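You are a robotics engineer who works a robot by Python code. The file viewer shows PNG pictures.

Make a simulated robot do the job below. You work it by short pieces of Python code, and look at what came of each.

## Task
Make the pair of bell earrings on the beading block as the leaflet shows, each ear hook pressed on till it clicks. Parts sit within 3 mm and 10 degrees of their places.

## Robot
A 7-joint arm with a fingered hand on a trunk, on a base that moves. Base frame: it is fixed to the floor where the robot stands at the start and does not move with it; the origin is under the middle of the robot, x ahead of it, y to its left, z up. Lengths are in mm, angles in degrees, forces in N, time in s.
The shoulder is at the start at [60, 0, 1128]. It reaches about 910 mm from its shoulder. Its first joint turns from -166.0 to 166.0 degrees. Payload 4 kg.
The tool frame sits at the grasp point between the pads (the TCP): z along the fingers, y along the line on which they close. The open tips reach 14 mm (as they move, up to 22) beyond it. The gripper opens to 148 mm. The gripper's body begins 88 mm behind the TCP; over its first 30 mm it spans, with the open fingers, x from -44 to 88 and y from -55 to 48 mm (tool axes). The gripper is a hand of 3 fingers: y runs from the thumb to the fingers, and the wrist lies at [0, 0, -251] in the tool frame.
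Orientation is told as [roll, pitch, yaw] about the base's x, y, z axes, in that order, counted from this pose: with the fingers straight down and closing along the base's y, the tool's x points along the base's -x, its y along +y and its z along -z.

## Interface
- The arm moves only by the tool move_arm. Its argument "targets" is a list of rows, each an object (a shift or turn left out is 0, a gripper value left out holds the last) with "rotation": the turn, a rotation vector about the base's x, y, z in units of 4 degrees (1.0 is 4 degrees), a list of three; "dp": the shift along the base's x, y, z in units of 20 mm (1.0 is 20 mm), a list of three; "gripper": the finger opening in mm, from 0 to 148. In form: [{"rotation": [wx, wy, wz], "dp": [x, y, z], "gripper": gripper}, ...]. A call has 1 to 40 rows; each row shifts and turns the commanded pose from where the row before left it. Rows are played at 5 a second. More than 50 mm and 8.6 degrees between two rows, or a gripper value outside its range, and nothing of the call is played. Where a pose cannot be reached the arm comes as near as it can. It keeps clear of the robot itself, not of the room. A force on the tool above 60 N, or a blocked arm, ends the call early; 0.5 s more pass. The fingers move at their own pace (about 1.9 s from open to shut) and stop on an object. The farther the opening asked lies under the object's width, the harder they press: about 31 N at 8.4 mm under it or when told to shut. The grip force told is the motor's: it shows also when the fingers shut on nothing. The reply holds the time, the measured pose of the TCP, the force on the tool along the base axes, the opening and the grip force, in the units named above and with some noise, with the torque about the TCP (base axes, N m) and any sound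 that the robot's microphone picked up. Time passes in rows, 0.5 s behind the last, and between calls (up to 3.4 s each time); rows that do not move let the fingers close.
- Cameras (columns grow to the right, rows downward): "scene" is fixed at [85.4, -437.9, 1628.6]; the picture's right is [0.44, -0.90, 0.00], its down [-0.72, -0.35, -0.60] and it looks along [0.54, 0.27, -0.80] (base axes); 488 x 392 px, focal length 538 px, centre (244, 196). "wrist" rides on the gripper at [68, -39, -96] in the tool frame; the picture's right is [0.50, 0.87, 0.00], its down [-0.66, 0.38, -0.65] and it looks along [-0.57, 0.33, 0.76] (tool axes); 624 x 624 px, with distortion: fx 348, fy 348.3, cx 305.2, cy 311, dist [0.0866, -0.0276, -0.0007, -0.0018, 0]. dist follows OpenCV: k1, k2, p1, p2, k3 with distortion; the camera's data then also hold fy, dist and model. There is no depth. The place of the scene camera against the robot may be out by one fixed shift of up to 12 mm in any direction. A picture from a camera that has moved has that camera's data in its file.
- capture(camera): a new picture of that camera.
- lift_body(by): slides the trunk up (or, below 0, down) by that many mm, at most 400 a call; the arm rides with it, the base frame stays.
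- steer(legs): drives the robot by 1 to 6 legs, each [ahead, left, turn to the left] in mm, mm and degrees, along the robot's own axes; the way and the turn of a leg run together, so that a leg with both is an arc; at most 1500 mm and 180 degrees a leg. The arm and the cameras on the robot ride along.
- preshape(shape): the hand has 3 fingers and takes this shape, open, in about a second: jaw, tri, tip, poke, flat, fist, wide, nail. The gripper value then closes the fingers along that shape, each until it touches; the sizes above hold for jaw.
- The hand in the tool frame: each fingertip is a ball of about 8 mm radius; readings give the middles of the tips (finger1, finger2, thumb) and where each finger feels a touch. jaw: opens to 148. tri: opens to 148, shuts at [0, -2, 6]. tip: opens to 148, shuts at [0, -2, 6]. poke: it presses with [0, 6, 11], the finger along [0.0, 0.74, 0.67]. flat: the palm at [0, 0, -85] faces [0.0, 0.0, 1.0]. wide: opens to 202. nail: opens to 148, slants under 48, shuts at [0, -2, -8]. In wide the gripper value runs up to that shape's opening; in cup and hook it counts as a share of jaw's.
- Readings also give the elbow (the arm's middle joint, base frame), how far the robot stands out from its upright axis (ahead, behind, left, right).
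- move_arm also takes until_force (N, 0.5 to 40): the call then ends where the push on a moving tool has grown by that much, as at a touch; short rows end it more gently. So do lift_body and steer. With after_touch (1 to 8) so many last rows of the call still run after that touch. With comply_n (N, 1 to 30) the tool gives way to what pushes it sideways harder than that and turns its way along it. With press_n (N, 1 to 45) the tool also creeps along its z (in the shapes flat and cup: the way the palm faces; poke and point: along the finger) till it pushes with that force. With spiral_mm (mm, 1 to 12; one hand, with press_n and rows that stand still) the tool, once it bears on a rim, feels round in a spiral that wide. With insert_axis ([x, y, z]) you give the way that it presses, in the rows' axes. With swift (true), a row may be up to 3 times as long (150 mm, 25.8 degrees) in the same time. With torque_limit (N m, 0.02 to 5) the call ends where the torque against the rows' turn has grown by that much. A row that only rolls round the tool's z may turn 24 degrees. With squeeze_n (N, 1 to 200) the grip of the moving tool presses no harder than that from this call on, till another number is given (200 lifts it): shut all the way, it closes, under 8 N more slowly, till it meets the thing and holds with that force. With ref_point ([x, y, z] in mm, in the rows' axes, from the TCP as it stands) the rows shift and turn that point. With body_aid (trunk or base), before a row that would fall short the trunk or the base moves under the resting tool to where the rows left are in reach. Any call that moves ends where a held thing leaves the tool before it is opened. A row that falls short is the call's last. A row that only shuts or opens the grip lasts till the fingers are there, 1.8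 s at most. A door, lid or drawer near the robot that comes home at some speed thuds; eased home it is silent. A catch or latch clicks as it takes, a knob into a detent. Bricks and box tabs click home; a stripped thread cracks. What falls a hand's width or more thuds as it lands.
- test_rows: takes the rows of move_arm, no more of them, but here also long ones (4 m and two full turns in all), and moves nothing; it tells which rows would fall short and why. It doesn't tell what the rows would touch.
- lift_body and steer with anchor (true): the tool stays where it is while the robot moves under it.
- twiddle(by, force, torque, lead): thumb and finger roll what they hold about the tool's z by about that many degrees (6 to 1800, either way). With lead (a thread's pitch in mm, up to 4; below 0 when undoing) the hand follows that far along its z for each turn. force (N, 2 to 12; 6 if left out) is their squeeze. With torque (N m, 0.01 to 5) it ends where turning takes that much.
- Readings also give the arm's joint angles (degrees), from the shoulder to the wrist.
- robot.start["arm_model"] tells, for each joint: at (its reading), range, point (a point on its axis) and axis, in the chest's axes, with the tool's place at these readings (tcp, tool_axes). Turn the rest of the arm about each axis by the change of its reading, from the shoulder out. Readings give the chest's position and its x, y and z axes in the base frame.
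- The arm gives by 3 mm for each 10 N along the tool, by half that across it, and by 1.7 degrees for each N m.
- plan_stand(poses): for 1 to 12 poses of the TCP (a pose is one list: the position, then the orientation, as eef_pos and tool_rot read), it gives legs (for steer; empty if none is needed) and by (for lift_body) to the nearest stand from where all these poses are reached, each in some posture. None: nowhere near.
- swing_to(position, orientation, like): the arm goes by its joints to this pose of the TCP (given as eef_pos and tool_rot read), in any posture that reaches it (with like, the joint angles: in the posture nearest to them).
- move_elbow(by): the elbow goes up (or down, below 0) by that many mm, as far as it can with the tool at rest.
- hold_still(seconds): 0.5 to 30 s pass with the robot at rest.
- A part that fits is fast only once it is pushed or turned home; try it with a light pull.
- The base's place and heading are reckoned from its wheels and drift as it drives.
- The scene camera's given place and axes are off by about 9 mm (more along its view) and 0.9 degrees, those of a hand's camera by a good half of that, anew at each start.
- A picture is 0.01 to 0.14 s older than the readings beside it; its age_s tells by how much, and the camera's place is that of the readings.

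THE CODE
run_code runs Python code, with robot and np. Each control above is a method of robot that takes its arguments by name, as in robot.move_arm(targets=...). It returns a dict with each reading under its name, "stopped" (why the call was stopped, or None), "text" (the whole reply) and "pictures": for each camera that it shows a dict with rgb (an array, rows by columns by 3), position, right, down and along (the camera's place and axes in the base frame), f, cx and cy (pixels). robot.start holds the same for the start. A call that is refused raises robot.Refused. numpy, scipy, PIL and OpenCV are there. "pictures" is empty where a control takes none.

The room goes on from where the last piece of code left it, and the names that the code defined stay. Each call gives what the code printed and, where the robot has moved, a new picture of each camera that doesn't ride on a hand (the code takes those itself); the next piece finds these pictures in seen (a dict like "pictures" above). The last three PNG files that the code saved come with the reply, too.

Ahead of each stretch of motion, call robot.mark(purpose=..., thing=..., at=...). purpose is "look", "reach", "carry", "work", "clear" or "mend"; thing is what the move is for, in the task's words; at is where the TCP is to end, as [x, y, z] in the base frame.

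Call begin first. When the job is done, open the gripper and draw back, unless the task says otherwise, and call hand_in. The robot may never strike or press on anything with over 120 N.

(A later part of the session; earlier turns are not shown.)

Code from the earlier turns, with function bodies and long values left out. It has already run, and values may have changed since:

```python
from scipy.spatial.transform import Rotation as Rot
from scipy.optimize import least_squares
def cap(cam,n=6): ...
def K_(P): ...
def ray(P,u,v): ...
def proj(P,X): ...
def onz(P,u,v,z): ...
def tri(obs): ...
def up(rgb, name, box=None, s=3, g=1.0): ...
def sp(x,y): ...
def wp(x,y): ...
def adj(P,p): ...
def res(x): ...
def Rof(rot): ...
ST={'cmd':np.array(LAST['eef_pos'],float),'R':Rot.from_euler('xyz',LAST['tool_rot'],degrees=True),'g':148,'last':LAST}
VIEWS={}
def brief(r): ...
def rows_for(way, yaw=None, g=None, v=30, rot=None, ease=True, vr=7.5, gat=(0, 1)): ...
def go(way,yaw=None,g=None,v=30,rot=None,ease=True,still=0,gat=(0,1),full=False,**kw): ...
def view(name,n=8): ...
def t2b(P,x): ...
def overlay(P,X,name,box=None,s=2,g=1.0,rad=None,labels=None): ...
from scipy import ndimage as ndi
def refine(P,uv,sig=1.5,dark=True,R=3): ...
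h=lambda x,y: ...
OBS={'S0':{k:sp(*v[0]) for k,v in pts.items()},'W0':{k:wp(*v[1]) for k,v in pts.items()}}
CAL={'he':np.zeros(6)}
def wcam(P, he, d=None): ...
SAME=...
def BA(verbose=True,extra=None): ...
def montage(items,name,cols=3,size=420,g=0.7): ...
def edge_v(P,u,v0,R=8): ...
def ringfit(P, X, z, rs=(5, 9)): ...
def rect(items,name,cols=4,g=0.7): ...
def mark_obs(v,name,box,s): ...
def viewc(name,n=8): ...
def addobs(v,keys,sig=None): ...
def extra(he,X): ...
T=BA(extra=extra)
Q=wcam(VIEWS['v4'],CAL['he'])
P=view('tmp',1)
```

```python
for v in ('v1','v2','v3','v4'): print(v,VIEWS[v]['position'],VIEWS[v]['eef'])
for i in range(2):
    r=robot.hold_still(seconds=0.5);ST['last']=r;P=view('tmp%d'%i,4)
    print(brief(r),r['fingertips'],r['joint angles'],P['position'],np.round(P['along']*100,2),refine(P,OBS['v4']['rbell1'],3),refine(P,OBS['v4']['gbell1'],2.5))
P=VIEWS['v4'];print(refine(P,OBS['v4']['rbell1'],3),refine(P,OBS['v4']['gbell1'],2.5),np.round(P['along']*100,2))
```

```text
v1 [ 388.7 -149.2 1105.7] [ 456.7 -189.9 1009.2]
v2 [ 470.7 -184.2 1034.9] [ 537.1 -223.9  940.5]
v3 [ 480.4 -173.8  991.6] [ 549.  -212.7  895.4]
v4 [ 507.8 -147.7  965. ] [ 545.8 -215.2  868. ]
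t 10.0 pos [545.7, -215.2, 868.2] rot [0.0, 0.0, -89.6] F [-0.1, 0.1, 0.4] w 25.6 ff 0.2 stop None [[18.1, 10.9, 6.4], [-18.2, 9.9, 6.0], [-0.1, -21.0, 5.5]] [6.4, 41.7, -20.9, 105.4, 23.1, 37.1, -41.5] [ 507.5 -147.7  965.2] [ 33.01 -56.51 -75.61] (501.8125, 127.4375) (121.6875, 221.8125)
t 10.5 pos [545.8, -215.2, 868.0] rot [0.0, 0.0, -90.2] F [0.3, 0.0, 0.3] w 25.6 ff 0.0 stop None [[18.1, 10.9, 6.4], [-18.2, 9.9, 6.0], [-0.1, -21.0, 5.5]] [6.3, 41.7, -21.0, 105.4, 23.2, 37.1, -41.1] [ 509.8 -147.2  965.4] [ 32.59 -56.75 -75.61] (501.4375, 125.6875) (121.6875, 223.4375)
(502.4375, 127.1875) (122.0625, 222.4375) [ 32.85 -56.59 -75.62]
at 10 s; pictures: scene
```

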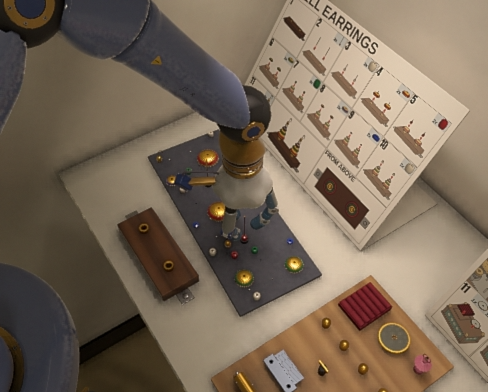

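```python
CAMt=np.array([68.0,-38.5,-96.2])
al=np.array([-56.67,32.78,75.59]);al/=np.linalg.norm(al);ri=np.array([50.02,86.58,0.]);ri-=al*(ri@al);ri/=np.linalg.norm(ri);dn=np.cross(al,ri)
Rct=np.stack([ri,dn,al],1)
def toolR(P):
    if 'Rt' not in P:
        Rc=np.stack([P['right'],P['down'],P['along']],1)@Rct.T
        P['Rt']=Rot.from_matrix([Rc,Rof(P['rot'])]).mean().as_matrix()
    return P['Rt']
def wcam(P,he=None,d=None):
    he=CAL['he'] if he is None else he
    Rt=toolR(P);Q=dict(P);e=P['eef']
    if d is not None: Rt=Rot.from_rotvec(np.radians(d[3:6])).as_matrix()@Rt;e=e+d[:3]
    Q['position']=e+Rt@(CAMt+he[:3]);Q['Rt']=Rt;Q['eef']=e
    R=Rt@Rot.from_rotvec(np.radians(he[3:6])).as_matrix()@Rct
    Q['right'],Q['down'],Q['along']=R.T
    return Q
def t2b(P,x): return P['eef']+toolR(P)@np.array(x,float)
def b2t(P,X): return toolR(P).T@(np.array(X,float)-P['eef'])
def viewc(name,n=8): return wcam(view(name,n))
T=BA(extra=extra)
for k in ('pin1top','pin1ball','pin2top','pin2ball','sockR','sockL','gbell1','rbell1','bbell1','pearl1','matNR'):print(k,T[k])
Q=wcam(VIEWS['v4']);overlay(Q,[t2b(Q,t) for t in Q['tips']],'a.png',(180,150,440,410),4,0.8,rad=8)
Q=wcam(VIEWS['v2']);overlay(Q,[t2b(Q,t) for t in Q['tips']],'b.png',(180,150,440,410),4,0.8,rad=8)
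```

```text
cost 34.20304778506079 he [-5.1   0.89  0.57 -0.44  0.04 -0.67] sd [1.39 1.26 3.33 0.17 0.11 0.37]
S0 [ 1.63 -3.58  2.31 -0.2  -0.22  0.21] rms 0.29 {}
W0 [ 1.63  0.39  0.07  0.01 -0.01 -0.08] rms 0.37 {'pin2top': 1.0}
v1 [-0.25  0.51 -0.05  0.03  0.01  0.02] rms 0.28 {}
v2 [ 0.52  0.52 -0.43 -0.01 -0.01  0.03] rms 0.16 {}
v3 [-0.66 -0.64 -0.03 -0.01  0.   -0.02] rms 0.15 {}
v4 [ 0.25 -0.43  0.73  0.01  0.01 -0.01] rms 0.14 {}
pin1top [ 548.69 -215.82  895.79]
pin1ball [ 548.36 -215.58  829.87]
pin2top [629.88 -98.51 895.81]
pin2ball [630.04 -97.89 829.86]
sockR [ 435.1  -130.96  843.76]
sockL [479.8  -53.57 843.76]
gbell1 [ 480.18 -249.62  830.45]
rbell1 [ 582.16 -146.72  834.25]
bbell1 [ 605.89 -225.79  828.37]
pearl1 [ 458.45 -283.78  830.56]
matNR [ 418.93 -273.3   817.08]
at 10 s; pictures: a.png, b.png
```

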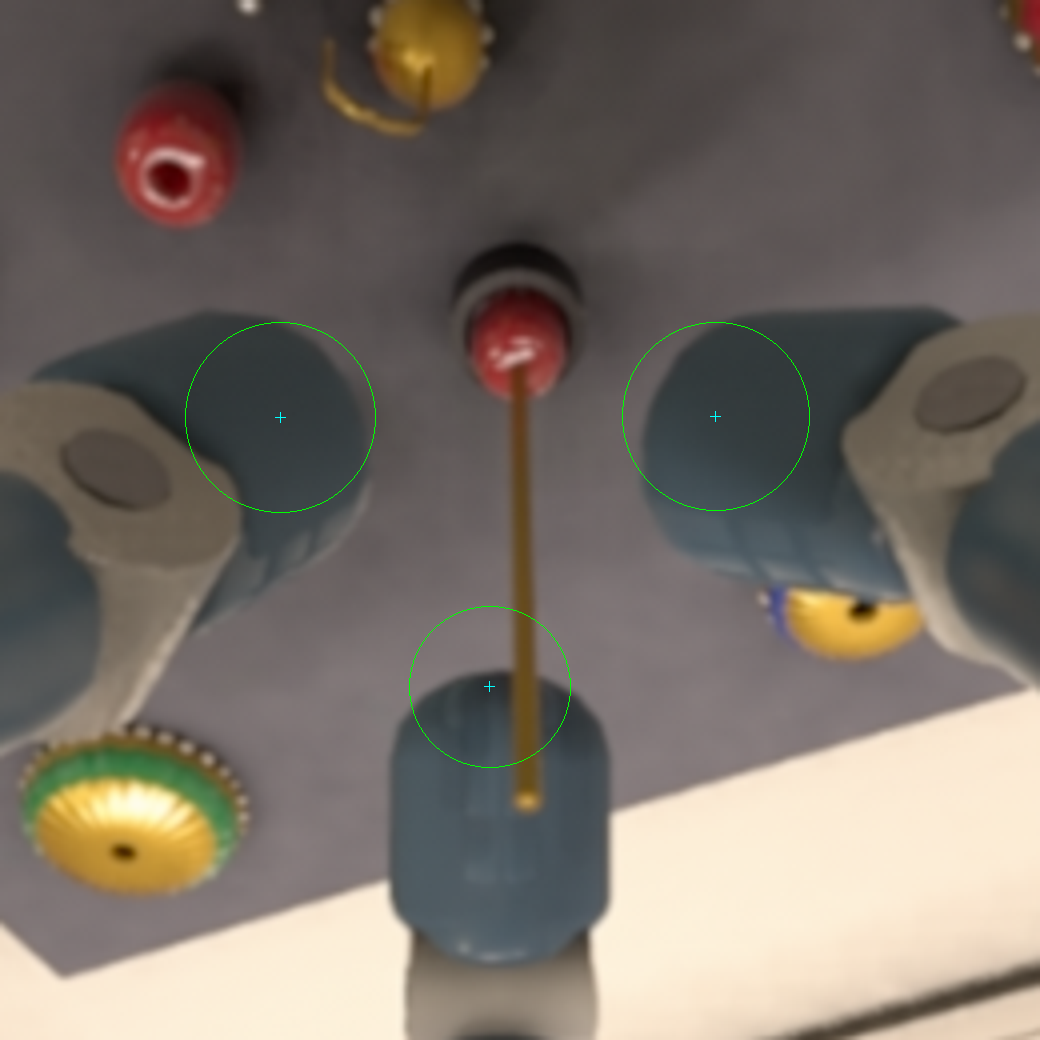

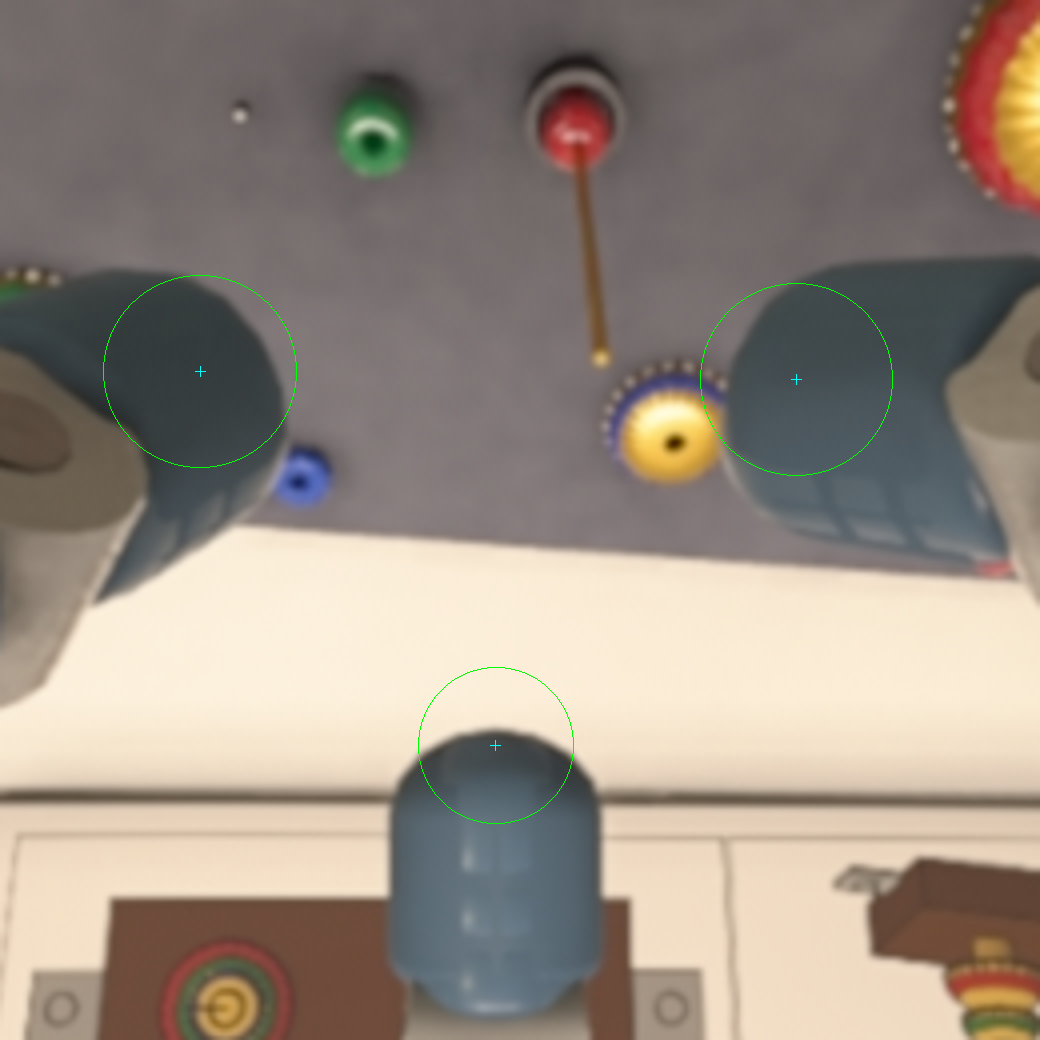

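```python
robot.mark(purpose='reach',thing='first head pin',at=[548.6,-215.7,853])
c=ST['cmd']+np.array([2.5,0,0]);c[2]=852.5
r=go(c,v=10)
Q=viewc('v5');print(refine(Q,proj(Q,T['pin1top'])[0],3,False,8),proj(Q,T['pin1top']))
def grip(w,sq=None,n=1,**kw):
    if sq is not None: kw['squeeze_n']=sq
    r=robot.move_arm(targets=[{'gripper':w}]*n,**kw);ST['last']=r;ST['g']=w
    print(brief(r),r['fingertips'],[l for l in r['text'].split('\n') if 'touch' in l or 'sound' in l or 'hear' in l]);return r
r=grip(0,8,2);print(r['text'])
Q2=viewc('v6')
montage([(Q,(305,310),110),(Q2,(305,310),110)],'a.png',cols=2,size=770)
```

```text
t 11.3 pos [551.8, -216.3, 853.1] rot [-0.1, -0.1, -90.2] F [0.2, 0.1, 0.1] w 25.6 ff 0.0 stop None
(302.1875, 386.9375) [[294.3  387.33]]
t 13.0 pos [551.6, -216.2, 853.3] rot [0.0, -0.1, -90.2] F [0.1, -0.6, 0.1] w 0.1 ff 8.2 stop None [[5.2, 2.6, 5.5], [-6.1, 2.0, 5.0], [-0.6, -7.3, 6.5]] ['touch: [[1.0, -0.1, 5.7], [-1.1, 0.0, 6.3], [-0.2, -0.7, 4.8]]']
t: 13.0
eef_pos: [551.6, -216.2, 853.3]
tool_rot: [0.0, -0.1, -90.2]
contact_force: [0.1, -0.6, 0.1]
mean force: [-0.13, 0.03, -0.18]
wrist_torque: [0.0, 0.03, 0.02]
gripper_width: 0.1
finger_force: 8.2
shape: tip
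fingertips: [[5.2, 2.6, 5.5], [-6.1, 2.0, 5.0], [-0.6, -7.3, 6.5]]
touch: [[1.0, -0.1, 5.7], [-1.1, 0.0, 6.3], [-0.2, -0.7, 4.8]]
joint angles: [6.2, 44.2, -21.2, 104.5, 25.3, 36.0, -42.6]
elbow: [382.4, -80.8, 1346.7]
joints allow a turn about the tool's z of: [240.0, -200.0]
trunk travel left (down, up): [-563.0, 27.0]
robot x, y, heading: [66.2, -36.3, -0.1]
stands out: [544.0, 334.0, 325.0, 317.0]
chest position: [64.5, -38.4, 1128.3]
chest axes: [[1.0, -0.0014, -0.0001], [0.0014, 1.0, 0.0], [0.0001, 0.0, 1.0]]
at 13 s; pictures: scene, a.png
```

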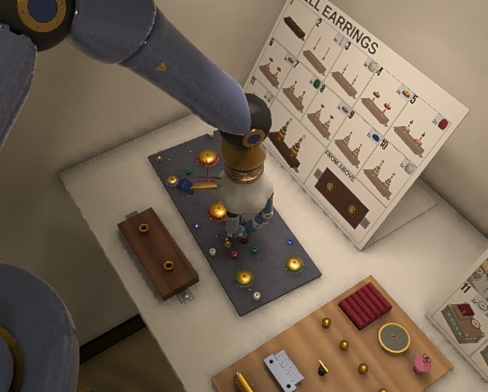

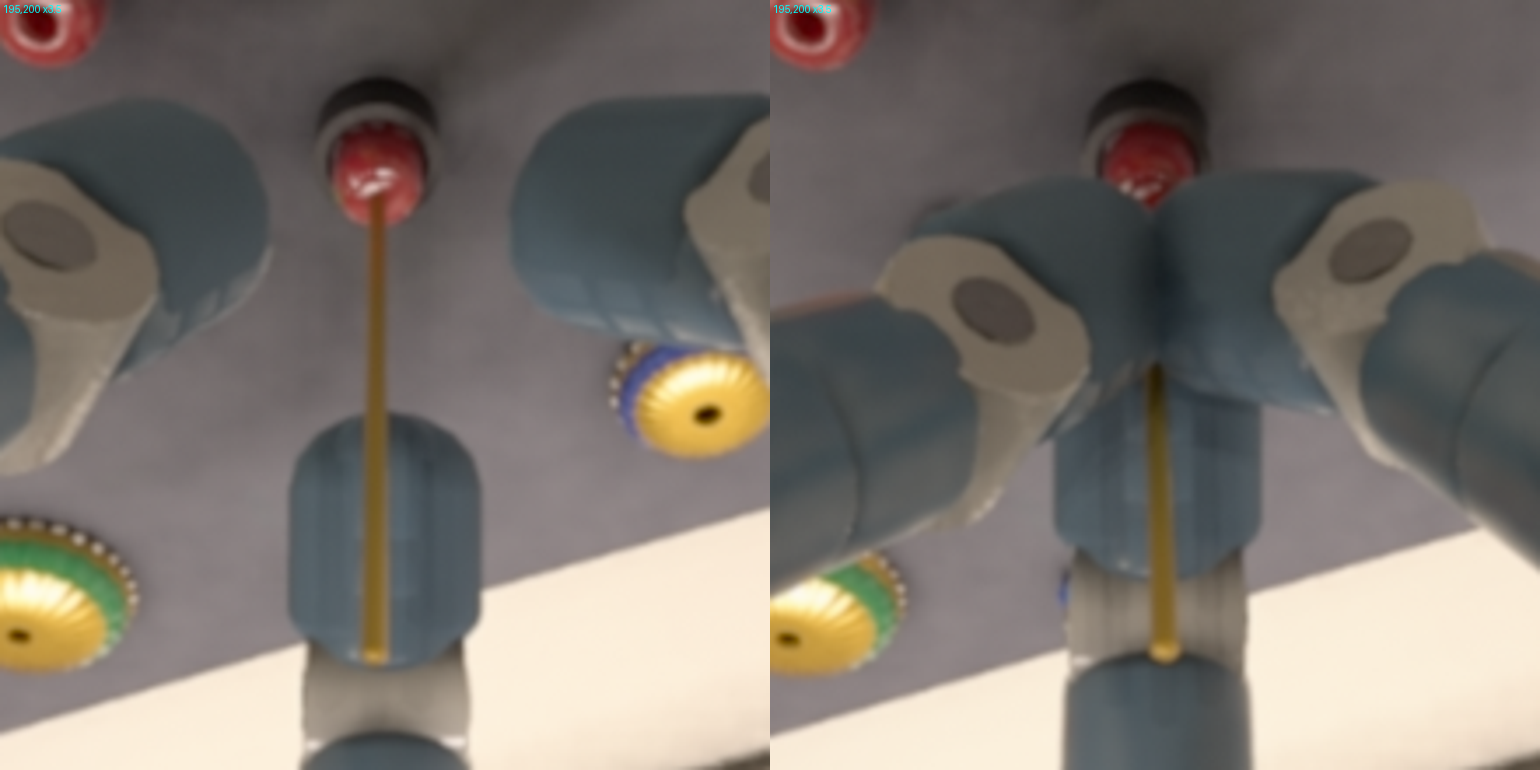

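```python
robot.mark(purpose='carry',thing='first head pin',at=[435,-131,868])
c=ST['cmd'].copy()
r=go(c+[0,0,24],v=10)
Q1=viewc('v7',4)
if r['stopped'] is None and 'touch' in r:
    r=go([c+[-3,2,48],[445,-140,903],[434.5,-131.8,893]],yaw=-60,v=30,still=1,full=True)
Q=viewc('v8')
montage([(Q1,(305,310),110),(Q,(305,310),110)],'a.png',cols=2,size=770)
up(Q['rgb'],'b.png',s=2)
```

```text
t 14.2 pos [550.6, -216.1, 877.9] rot [0.0, -0.1, -90.2] F [0.8, 0.0, 0.2] w 0.1 ff 7.9 stop None
t: 16.3
eef_pos: [435.6, -132.4, 893.8]
tool_rot: [0.1, 0.2, -60.0]
contact_force: [-0.4, -0.2, 0.9]
wrist_torque: [-0.02, 0.0, 0.0]
gripper_width: 0.1
finger_force: 8.8
shape: tip
fingertips: [[5.2, 2.6, 5.5], [-5.7, 3.9, 6.2], [0.1, -6.8, 5.3]]
touch: [[0.3, 0.5, 5.0], [-0.8, 0.9, 6.1], [-0.6, -0.5, 5.2]]
joint angles: [2.8, 23.0, -15.4, 134.2, 15.2, 24.3, -61.0]
elbow: [288.5, -55.6, 1424.6]
joints allow a turn about the tool's z of: [280.0, -190.0]
trunk travel left (down, up): [-563.0, 27.0]
robot x, y, heading: [66.2, -36.3, -0.1]
stands out: [427.0, 334.0, 325.0, 317.0]
chest position: [64.4, -38.3, 1128.3]
chest axes: [[1.0, -0.0014, 0.0], [0.0014, 1.0, -0.0001], [0.0, 0.0001, 1.0]]
at 16 s; pictures: scene, a.png, b.png
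```

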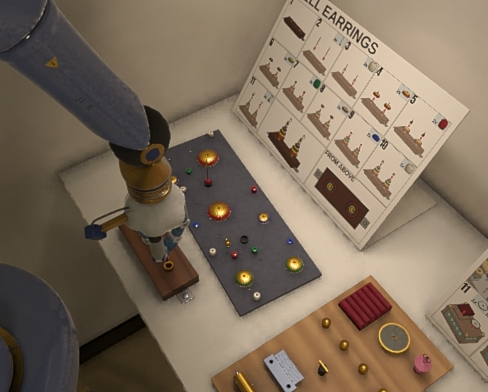

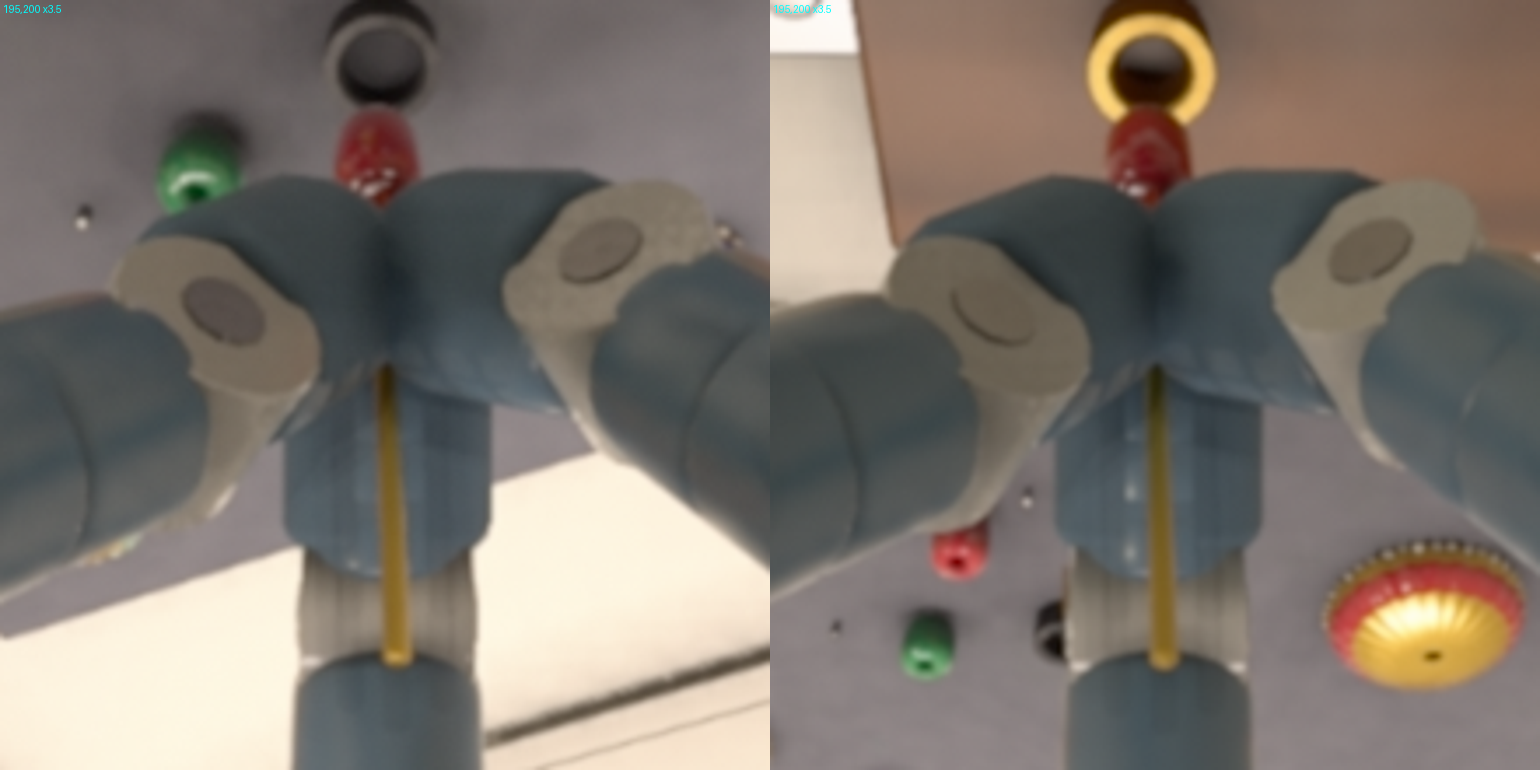

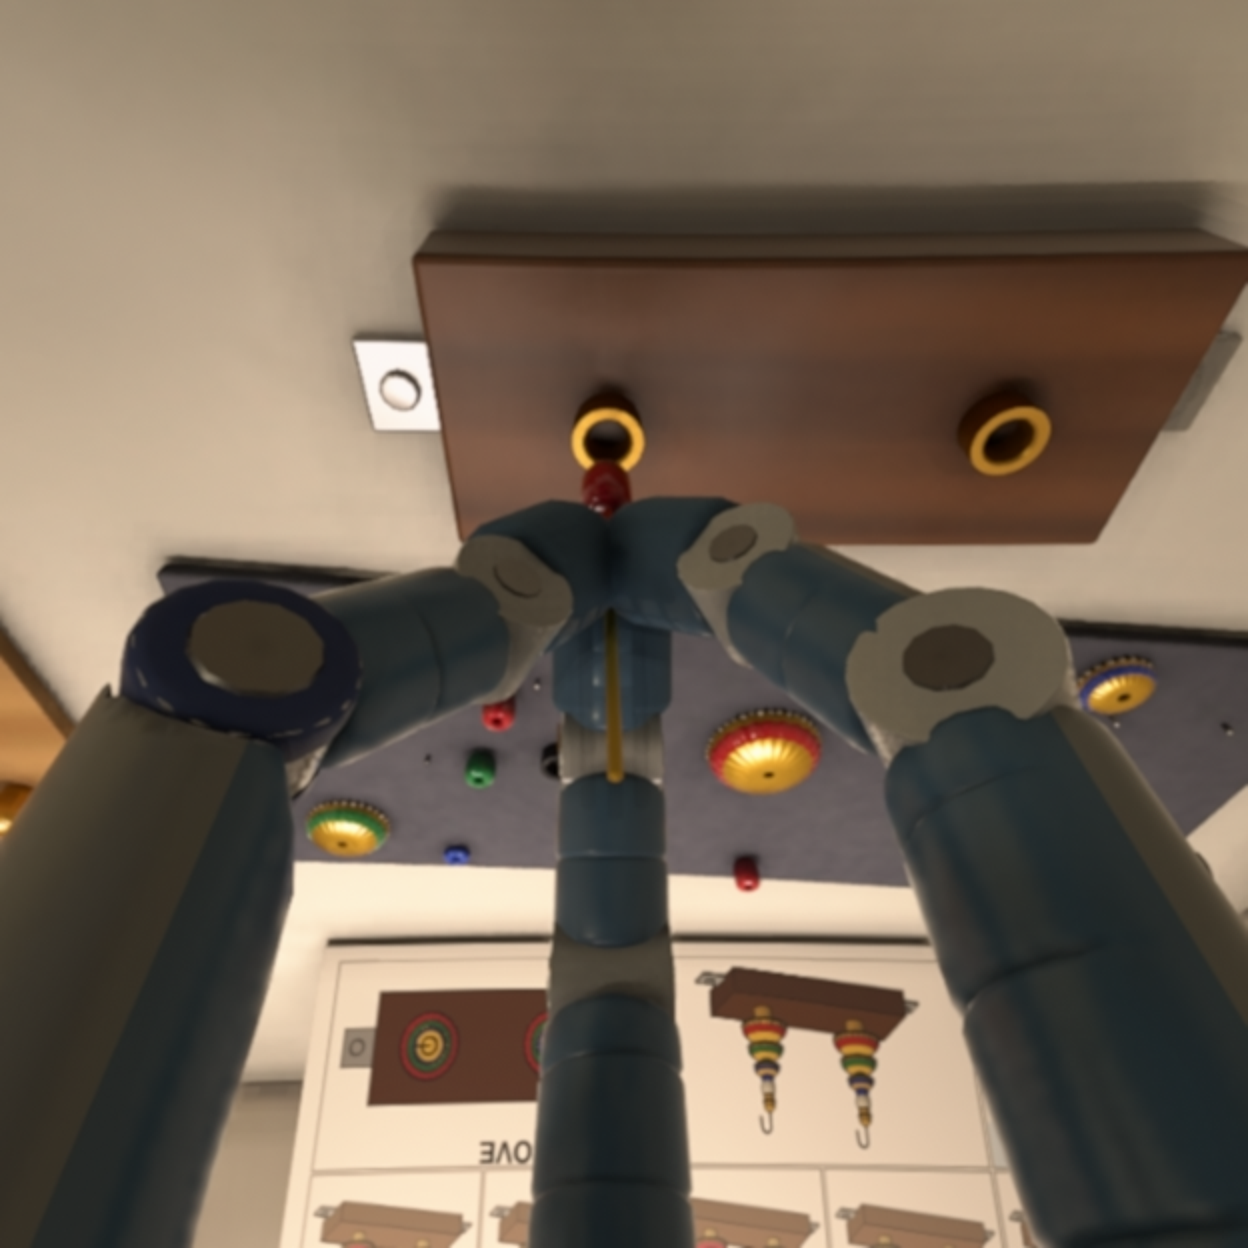

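```python
from scipy.optimize import minimize
def samp(img,uv): return ndi.map_coordinates(img,[uv[:,1],uv[:,0]],order=1,mode='nearest')
def circfit(Q,X,rs,ch=None,arc=(0,360),fixr=False,dr=0.35):
    # rs: list of (radius, sign); sign=+1 bright inside
    img=ndi.gaussian_filter(Q['rgb']@np.array(ch if ch is not None else [.33,.33,.33]),0.6)
    a=np.radians(np.linspace(*arc,120,endpoint=False));U=np.stack([np.cos(a),np.sin(a),0*a],1)
    def f(p):
        c=np.array([p[0],p[1],X[2]]);s=0
        for i,(r,sg) in enumerate(rs):
            r=r if fixr else p[2+i]
            d=sg*(samp(img,proj(Q,c+U*(r-dr)))-samp(img,proj(Q,c+U*(r+dr))));s+=np.mean(np.sign(d)*np.abs(d)**0.7)
        return -s
    best=None
    for dx,dy in((0,0),(1,0),(-1,0),(0,1),(0,-1)):
        p0=np.array([X[0]+dx,X[1]+dy]+([] if fixr else [r for r,_ in rs]))
        o=minimize(f,p0,method='Nelder-Mead',options={'initial_simplex':np.vstack([p0,p0+0.5*np.eye(len(p0))]),'xatol':.01,'fatol':.001})
        if best is None or o.fun<best.fun:best=o
    return np.array([best.x[0],best.x[1],X[2]]),best.x[2:],-best.fun
def sockobs(v,k,arc=(0,360)):
    Q=wcam(VIEWS[v]);c,r,s=circfit(Q,CAL['T'][k],[(8.5,1),(5.4,-1)],[.5,.5,0],arc);print(v,k,c,r,round(s,1));OBS.setdefault(v,{})[k]=tuple(proj(Q,c)[0])
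addobs('v8',['rbell1','gbell2','bbell2'])
sockobs('v8','sockR',(20,280));sockobs('v8','sockL');sockobs('v1','sockR');sockobs('v1','sockL')
OBS['v8'].update({'blkNR':h(415,259),'blkFL':h(1097,541),'screw':h(400,391),'matNR':h(159,574)});OBS['v8'].pop('screw');OBS['v8'].pop('matNR')
addobs('v5',['rbell1','gbell1','gbell2','bbell1']);OBS['v5']['pin1top']=(302.2,386.9)
_BA=BA
import inspect
def BA(verbose=True,extra=None,sgp=0.7):
    vs=list(OBS);nm=sorted({k for v in vs for k in OBS[v] if sum(k in OBS[w] for w in vs)>1})
    X0=np.array([CAL['T'][k] if k in CAL['T'] else tri([(VIEWS[v] if v=='S0' else wcam(VIEWS[v]),OBS[v][k]) for v in vs if k in OBS[v]])[0] for k in nm])
    ix={k:i for i,k in enumerate(nm)}
    def cams(x): return {v:(adj(VIEWS[v],x[6+6*j:12+6*j]) if v=='S0' else wcam(VIEWS[v],x[:6],x[6+6*j:12+6*j])) for j,v in enumerate(vs)}
    n0=6+6*len(vs)
    def res(x):
        X=x[n0:].reshape(-1,3);C=cams(x);r=[x[:3]/3.5,x[3:6]/0.35]
        for j,v in enumerate(vs):
            ks=[k for k in OBS[v] if k in ix];d=x[6+6*j:12+6*j]
            r.append(((proj(C[v],X[[ix[k] for k in ks]])-np.array([OBS[v][k] for k in ks]))/0.4).ravel())
            sg={'S0':[8,8,8,.6,.6,.6],'W0':[3,3,.8,.06,.06,.3]}.get(v,[sgp,sgp,sgp,.06,.06,.06])
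            r.append(d/np.array(sg))
        r.append([(X[ix[a],2]-X[ix[b],2])/0.2 for a,b in SAME if a in ix and b in ix])
        if extra: r.append(extra(x[:6],dict(zip(nm,X))))
        return np.concatenate(r)
    o=least_squares(res,np.concatenate([CAL['he'],np.zeros(n0-6),X0.ravel()]),loss='soft_l1',x_scale='jac',max_nfev=40)
    C=cams(o.x);T=dict(zip(nm,o.x[n0:].reshape(-1,3)))
    cov=np.linalg.pinv(o.jac.T@o.jac)
    if verbose:
        print('cost',o.cost,'he',o.x[:6],'sd',np.sqrt(np.diag(cov)[:6]))
        for j,v in enumerate(vs):
            e={k:np.linalg.norm(proj(C[v],T[k])[0]-OBS[v][k]) for k in OBS[v] if k in T}
            print(v,o.x[6+6*j:12+6*j],'rms %.2f'%np.sqrt(np.mean(np.square(list(e.values())))),{k:round(float(a),1) for k,a in e.items() if a>1})
    CAL['he']=o.x[:6].copy();CAL['C']=C;CAL['T']=T
    return T
def extra(he,X):
    Q=wcam(VIEWS['v5'],he)
    return [(proj(Q,t2b(Q,[0,0,5]))[0][0]-304.3)/0.7,(X['pin1top'][0]-X['pin1ball'][0])/1.5,(X['pin1top'][1]-X['pin1ball'][1])/1.5]
T=BA(extra=extra);C=CAL['C']
for k in ('pin1top','pin1ball','pin2top','pin2ball','sockR','sockL','blkNR','gbell1','rbell1','matNR'):print(k,T[k])
print('pin in tool',b2t(C['v5'],T['pin1top']),b2t(C['v5'],T['pin1ball']),'sock in tool',b2t(C['v8'],T['sockR']),C['v8']['eef'],ST['cmd'])
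```

```text
v8 sockR [ 435.57 -132.07  843.76] [8.03 5.52] 40.8
v8 sockL [480.49 -54.5  843.76] [8.05 5.28] 29.0
v1 sockR [ 435.6  -131.94  843.76] [8.09 5.47] 33.4
v1 sockL [480.39 -54.25 843.76] [8.1  5.25] 25.4
cost 34.03061566993758 he [-5.91  1.56  0.57 -0.43 -0.06 -0.49] sd [1.49 1.19 3.34 0.14 0.1  0.32]
S0 [ 1.1  -4.28  2.54 -0.18 -0.26  0.04] rms 0.27 {}
W0 [ 0.76 -0.52 -0.11  0.01  0.01 -0.07] rms 0.39 {'pin2top': 1.1}
v1 [-0.25  0.68  0.    0.01 -0.01 -0.01] rms 0.26 {}
v2 [ 0.8   0.11 -0.52 -0.02  0.01  0.01] rms 0.15 {}
v3 [-0.36 -1.18 -0.16 -0.01  0.   -0.03] rms 0.17 {}
v4 [ 1.18 -0.6   0.46 -0.01  0.02 -0.03] rms 0.23 {}
v8 [-0.03  0.94 -0.2   0.   -0.    0.03] rms 0.13 {}
v5 [-1.11 -0.04  0.58  0.01 -0.03  0.04] rms 0.51 {}
pin1top [ 550.33 -217.26  895.26]
pin1ball [ 549.83 -217.    829.47]
pin2top [632.07 -99.87 895.28]
pin2ball [631.99 -99.39 829.46]
sockR [ 436.75 -132.06  843.19]
sockL [481.9  -54.38 843.19]
blkNR [ 388.15 -148.81  832.62]
gbell1 [ 481.32 -250.82  830.22]
rbell1 [ 583.8  -148.23  833.95]
matNR [ 419.86 -274.37  816.8 ]
pin in tool [ -0.94  -0.43 -41.58] [-0.64 -0.82 24.21] sock in tool [-1.3   0.58 50.41] [ 435.57 -131.46  893.6 ] [ 434.5 -131.8  893. ]
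at 16 s; pictures: none, as the robot has not moved
```

```python
def locate(v,sock=True,marks=(),sgp=1.0,verbose=True):
    # pose of this view from the static landmarks seen in it
    P=VIEWS[v];O=OBS[v];ks=[k for k in O if k in CAL['T']];X=np.array([CAL['T'][k] for k in ks]);uv=np.array([O[k] for k in ks])
    f=lambda d:np.concatenate([((proj(wcam(P,None,d),X)-uv)/0.3).ravel(),d/np.array([sgp]*3+[.06]*3)])
    o=least_squares(f,np.zeros(6),loss='soft_l1');Q=wcam(P,None,o.x);CAL['C'][v]=Q
    if verbose: print(v,'d',o.x,'true',Q['eef'],'true-cmd',Q['eef']-ST['cmd'],{k:round(float(e),1) for k,e in zip(ks,np.linalg.norm(proj(Q,X)-uv,axis=1))})
    return Q
r=go(ST['cmd']+[1.7,0,-10.5],v=8,still=1)
view('v9');addobs('v9',['rbell1','gbell2']);sockobs('v9','sockR',(60,240));sockobs('v9','sockL')
Q=locate('v9');print(b2t(Q,T['sockR']))
montage([(Q,(305,240),45),(Q,(305,310),110)],'a.png',cols=2,size=720)
```

```text
t 17.3 pos [437.9, -131.3, 883.2] rot [0.1, 0.3, -60.0] F [0.8, 0.1, -0.2] w 0.1 ff 8.0 stop None
v9 sockR [ 437.25 -132.2   843.19] [8.06 5.59] 35.4
v9 sockL [482.35 -54.53 843.19] [8.07 5.31] 28.7
v9 d [-0.51  0.13 -0.    0.03  0.   -0.02] true [ 437.39 -131.17  883.2 ] true-cmd [1.19 0.63 0.7 ] {'rbell1': 0.1, 'gbell2': 0.3, 'sockR': 0.0, 'sockL': 0.0}
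[-0.61 -1.09 40.01]
at 17 s; pictures: scene, a.png
```

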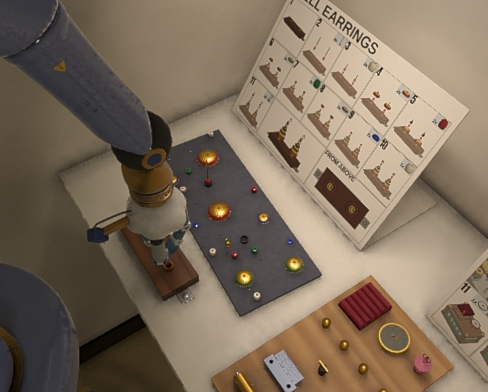

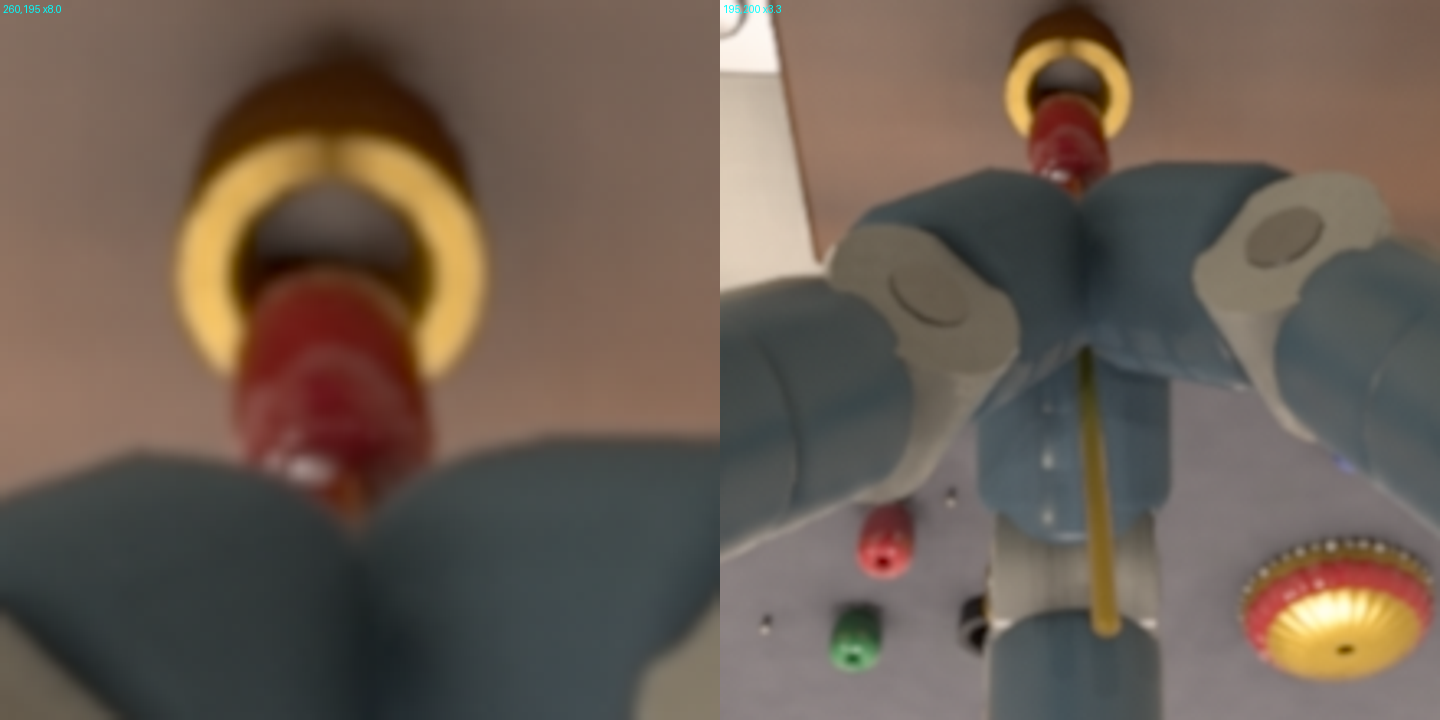

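```python
def down(dz,f,step=2.0,dxy=(0,0),**kw):
    n=int(np.ceil(dz/step));c0=ST['cmd'].copy()
    rows=[{'dp':[dxy[0]/n/20,dxy[1]/n/20,-dz/n/20]} for _ in range(n)]
    r=robot.move_arm(targets=rows,until_force=f,**kw);ST['last']=r
    if r['stopped']: ST['cmd']=np.array(r['eef_pos'],float)-OFF;ST['R']=Rot.from_euler('xyz',r['tool_rot'],degrees=True)
    else: ST['cmd']=c0+[dxy[0],dxy[1],-dz]
    print(brief(r));print([l for l in r['text'].split('\n') if not any(l.startswith(a) for a in('t:','eef','tool_rot','contact_f','gripper_w','finger_f','shape','joint','elbow','trunk','robot x','stands','chest'))]);return r
OFF=np.array([1.0,0.7,0.6])
r=down(16,3.0,2.5)
view('v10');addobs('v10',['rbell1','gbell2']);sockobs('v10','sockL')
Q=locate('v10');print(b2t(Q,T['sockR']))
montage([(Q,(305,260),45),(Q,(305,310),110)],'a.png',cols=2,size=720)
```

```text
t 19.1 pos [436.8, -130.8, 865.6] rot [0.1, 0.3, -60.0] F [-0.1, 0.5, 0.4] w 0.2 ff 8.5 stop None
['wrist_torque: [0.03, -0.02, 0.04]', 'fingertips: [[6.0, 2.9, 4.8], [-5.8, 3.8, 5.3], [-0.7, -6.3, 4.9]]', 'touch: [[0.8, 0.9, 4.2], [-1.3, 0.8, 4.8], [-0.6, -0.2, 5.6]]']
v10 sockL [479.88 -54.44 843.19] [7.97 5.34] 28.4
v10 d [ 0.91 -0.41  1.32 -0.01 -0.03  0.02] true [ 437.71 -131.21  866.92] true-cmd [1.51 0.59 0.42] {'rbell1': 0.3, 'gbell2': 0.1, 'sockL': 0.1}
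[-0.34 -1.31 23.73]
at 19 s; pictures: scene, a.png
```

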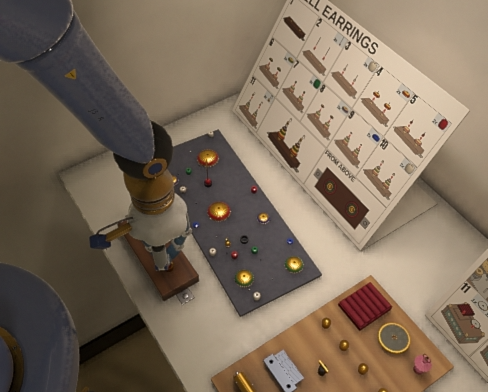

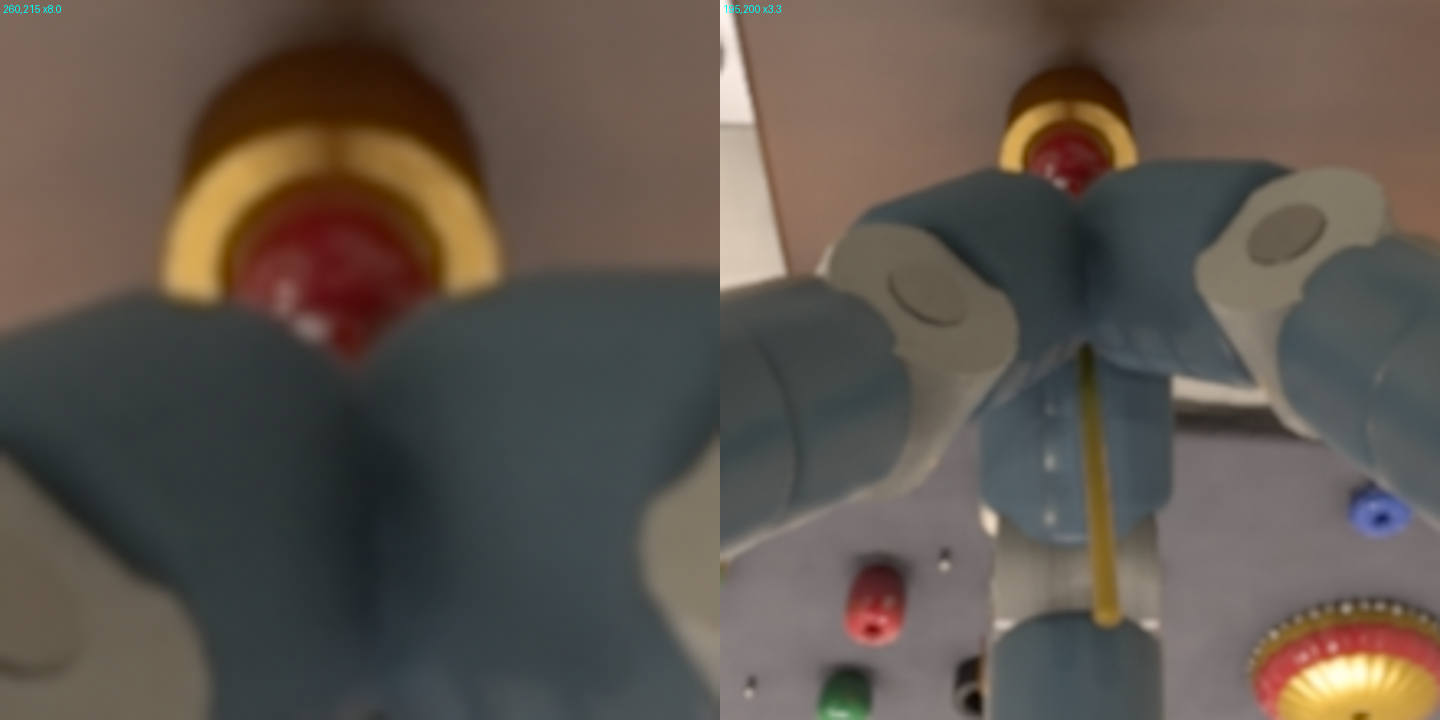

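```python
OFF=np.array([1.3,0.6,0.5])
r=down(5,2.5,1.25)
view('v11');addobs('v11',['rbell1','gbell2']);sockobs('v11','sockL')
Q=locate('v11');print(b2t(Q,T['sockR']))
montage([(Q,(305,260),45),(Q,(305,310),110)],'a.png',cols=2,size=720)
```

```text
t 20.4 pos [438.6, -132.4, 865.3] rot [0.1, 0.3, -60.0] F [-0.3, -0.7, 0.2] w 0.9 ff 7.8 stop stopped in row 4: the force on the tool changed by as much as was asked; the commanded pose now lies on the row's line, as far along as the tool got
['wrist_torque: [0.02, 0.03, 0.01]', 'fingertips: [[6.0, 2.9, 4.8], [-5.3, 3.8, 5.0], [-0.7, -6.3, 4.9]]', 'touch: [[-0.9, 1.5, 6.0], [-0.9, 1.2, 4.7], [-1.0, -1.1, 5.4]]', "stopped in row 4: the force on the tool changed by as much as was asked; the commanded pose now lies on the row's line, as far along as the tool got"]
v11 sockL [482.83 -55.3  843.19] [8.07 5.45] 28.1
v11 d [-0.66  0.98 -0.19 -0.   -0.02  0.03] true [ 437.94 -131.42  865.11] true-cmd [0.64 1.58 0.31] {'rbell1': 0.3, 'gbell2': 0.1, 'sockL': 0.1}
[-0.06 -1.39 21.92]
at 20 s; pictures: scene, a.png
```

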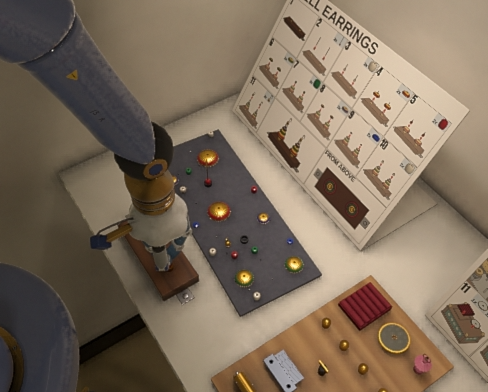

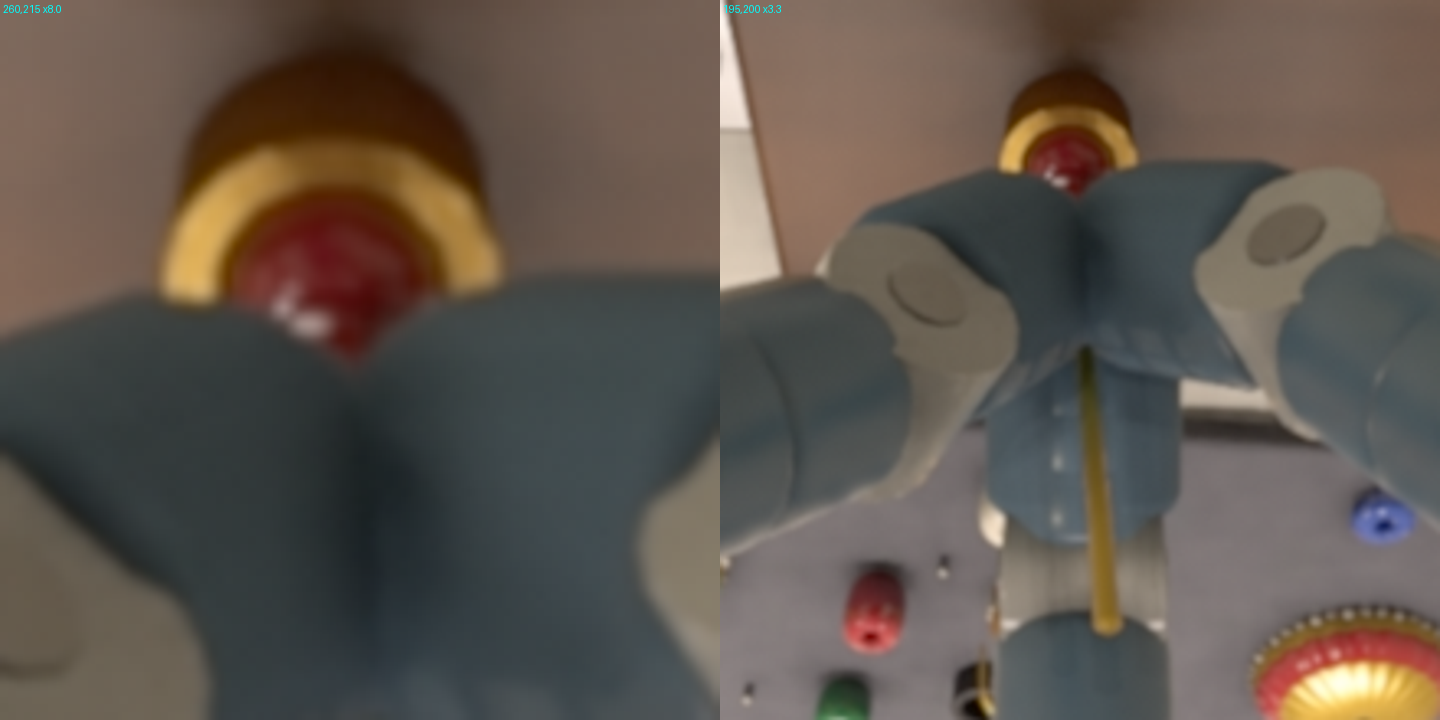

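```python
ST['cmd']=np.array([436.2,-131.8,864.7]);ST['R']=Rot.from_euler('xyz',[0,0,-60],degrees=True)
def down(dz,f,step=2.0,dxy=(0,0),**kw):
    n=int(np.ceil(dz/step));c0=ST['cmd'].copy()
    rows=[{'dp':[dxy[0]/n/20,dxy[1]/n/20,-dz/n/20]} for _ in range(n)]
    r=robot.move_arm(targets=rows,until_force=f,**kw);ST['last']=r
    if r['stopped']:
        fr=np.clip((c0[2]-(r['eef_pos'][2]-OFF[2]))/dz,0,1);ST['cmd']=c0+fr*np.array([dxy[0],dxy[1],-dz])
    else: ST['cmd']=c0+[dxy[0],dxy[1],-dz]
    print(brief(r)[:150]);print([l for l in r['text'].split('\n') if not any(l.startswith(a) for a in('t:','eef','tool_rot','contact_f','gripper_w','finger_f','shape','joint','elbow','trunk','robot x','stands','chest','stopped in row','wrist_t'))]);return r
robot.mark(purpose='work',thing='first head pin',at=[436.8,-132,864])
r=go(ST['cmd']+[0,0,-1.8],v=1.0,ease=False,still=2,full=True)
view('v12');addobs('v12',['rbell1','gbell2']);sockobs('v12','sockL')
Q=locate('v12')
montage([(Q,(305,260),45),(Q,(305,310),110)],'a.png',cols=2,size=720)
```

```text
t: 21.3
eef_pos: [437.7, -132.2, 865.0]
tool_rot: [0.1, 0.3, -60.0]
contact_force: [-0.1, 0.2, 3.0]
mean force: [-0.14, -0.38, 3.69]
wrist_torque: [-0.01, 0.0, 0.0]
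gripper_width: 0.9
finger_force: 8.4
shape: tip
fingertips: [[6.0, 2.9, 4.8], [-5.3, 3.8, 5.0], [-0.7, -6.3, 4.9]]
touch: [[0.2, 1.4, 4.3], [0.3, 1.0, 4.5], [-0.3, -0.8, 5.2]]
joint angles: [5.9, 28.1, -11.9, 133.8, 17.8, 19.4, -63.2]
elbow: [313.7, -63.6, 1407.4]
joints allow a turn about the tool's z of: [280.0, -190.0]
trunk travel left (down, up): [-564.0, 26.0]
robot x, y, heading: [66.2, -36.3, -0.1]
stands out: [429.0, 334.0, 325.0, 317.0]
chest position: [65.5, -38.9, 1128.5]
chest axes: [[1.0, -0.0014, 0.0001], [0.0014, 1.0, -0.0001], [-0.0001, 0.0001, 1.0]]
v12 sockL [482.21 -54.89 843.19] [8.1  5.43] 27.0
v12 d [ 0.16  0.66 -0.44  0.   -0.01  0.02] true [ 437.86 -131.54  864.56] true-cmd [1.66 0.26 1.66] {'rbell1': 0.2, 'gbell2': 0.1, 'sockL': 0.1}
at 21 s; pictures: scene, a.png
```

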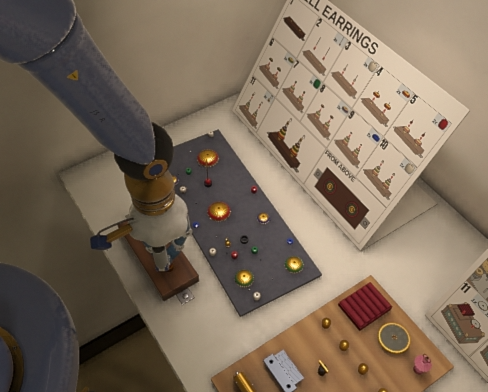

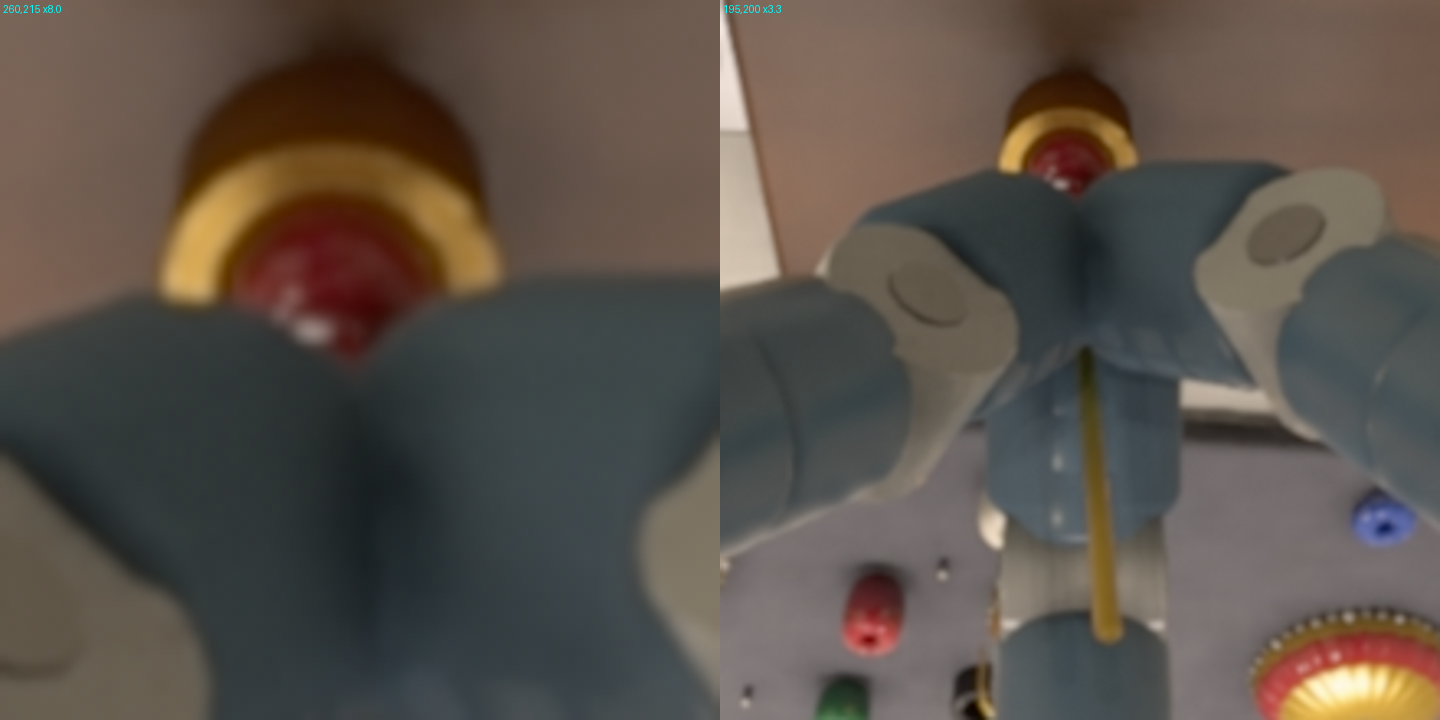

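```python
robot.mark(purpose='clear',thing='first head pin',at=[437,-132,935])
r=grip(26)
view('v13');addobs('v13',['rbell1','gbell2']);sockobs('v13','sockL');Q13=locate('v13')
r=go([436.2,-131.8,933],v=25)
view('v14');addobs('v14',['rbell1','gbell2','rbell2']);sockobs('v14','sockL');sockobs('v14','sockR',(0,300));Q14=locate('v14')
montage([(Q13,(305,320),110),(Q14,(305,250),110)],'a.png',cols=2,size=770)
```

```text
t 22.7 pos [438.3, -131.6, 863.5] rot [0.1, 0.3, -60.0] F [0.7, 0.0, -1.0] w 25.3 ff 0.0 stop None [[18.2, 10.3, 5.1], [-18.4, 10.4, 6.2], [0.0, -21.3, 6.6]] []
v13 sockL [483.07 -54.39 843.19] [8.11 5.4 ] 27.2
v13 d [-0.25  0.32 -0.9   0.   -0.02  0.03] true [ 438.05 -131.28  862.6 ] true-cmd [ 1.85  0.52 -0.3 ] {'rbell1': 0.3, 'gbell2': 0.1, 'sockL': 0.1}
t 24.0 pos [437.1, -130.1, 933.1] rot [0.1, 0.3, -60.0] F [-0.7, -0.5, 0.3] w 26.0 ff 0.0 stop None
v14 sockL [481.46 -53.12 843.19] [8.08 5.36] 29.6
v14 sockR [ 436.48 -130.67  843.19] [8.09 5.56] 38.5
v14 d [-0.11 -1.35  0.61  0.03 -0.13  0.02] true [ 436.99 -131.45  933.71] true-cmd [0.79 0.35 0.71] {'rbell1': 0.1, 'gbell2': 0.1, 'rbell2': 5.2, 'sockL': 0.3, 'sockR': 0.1}
at 24 s; pictures: scene, a.png
```

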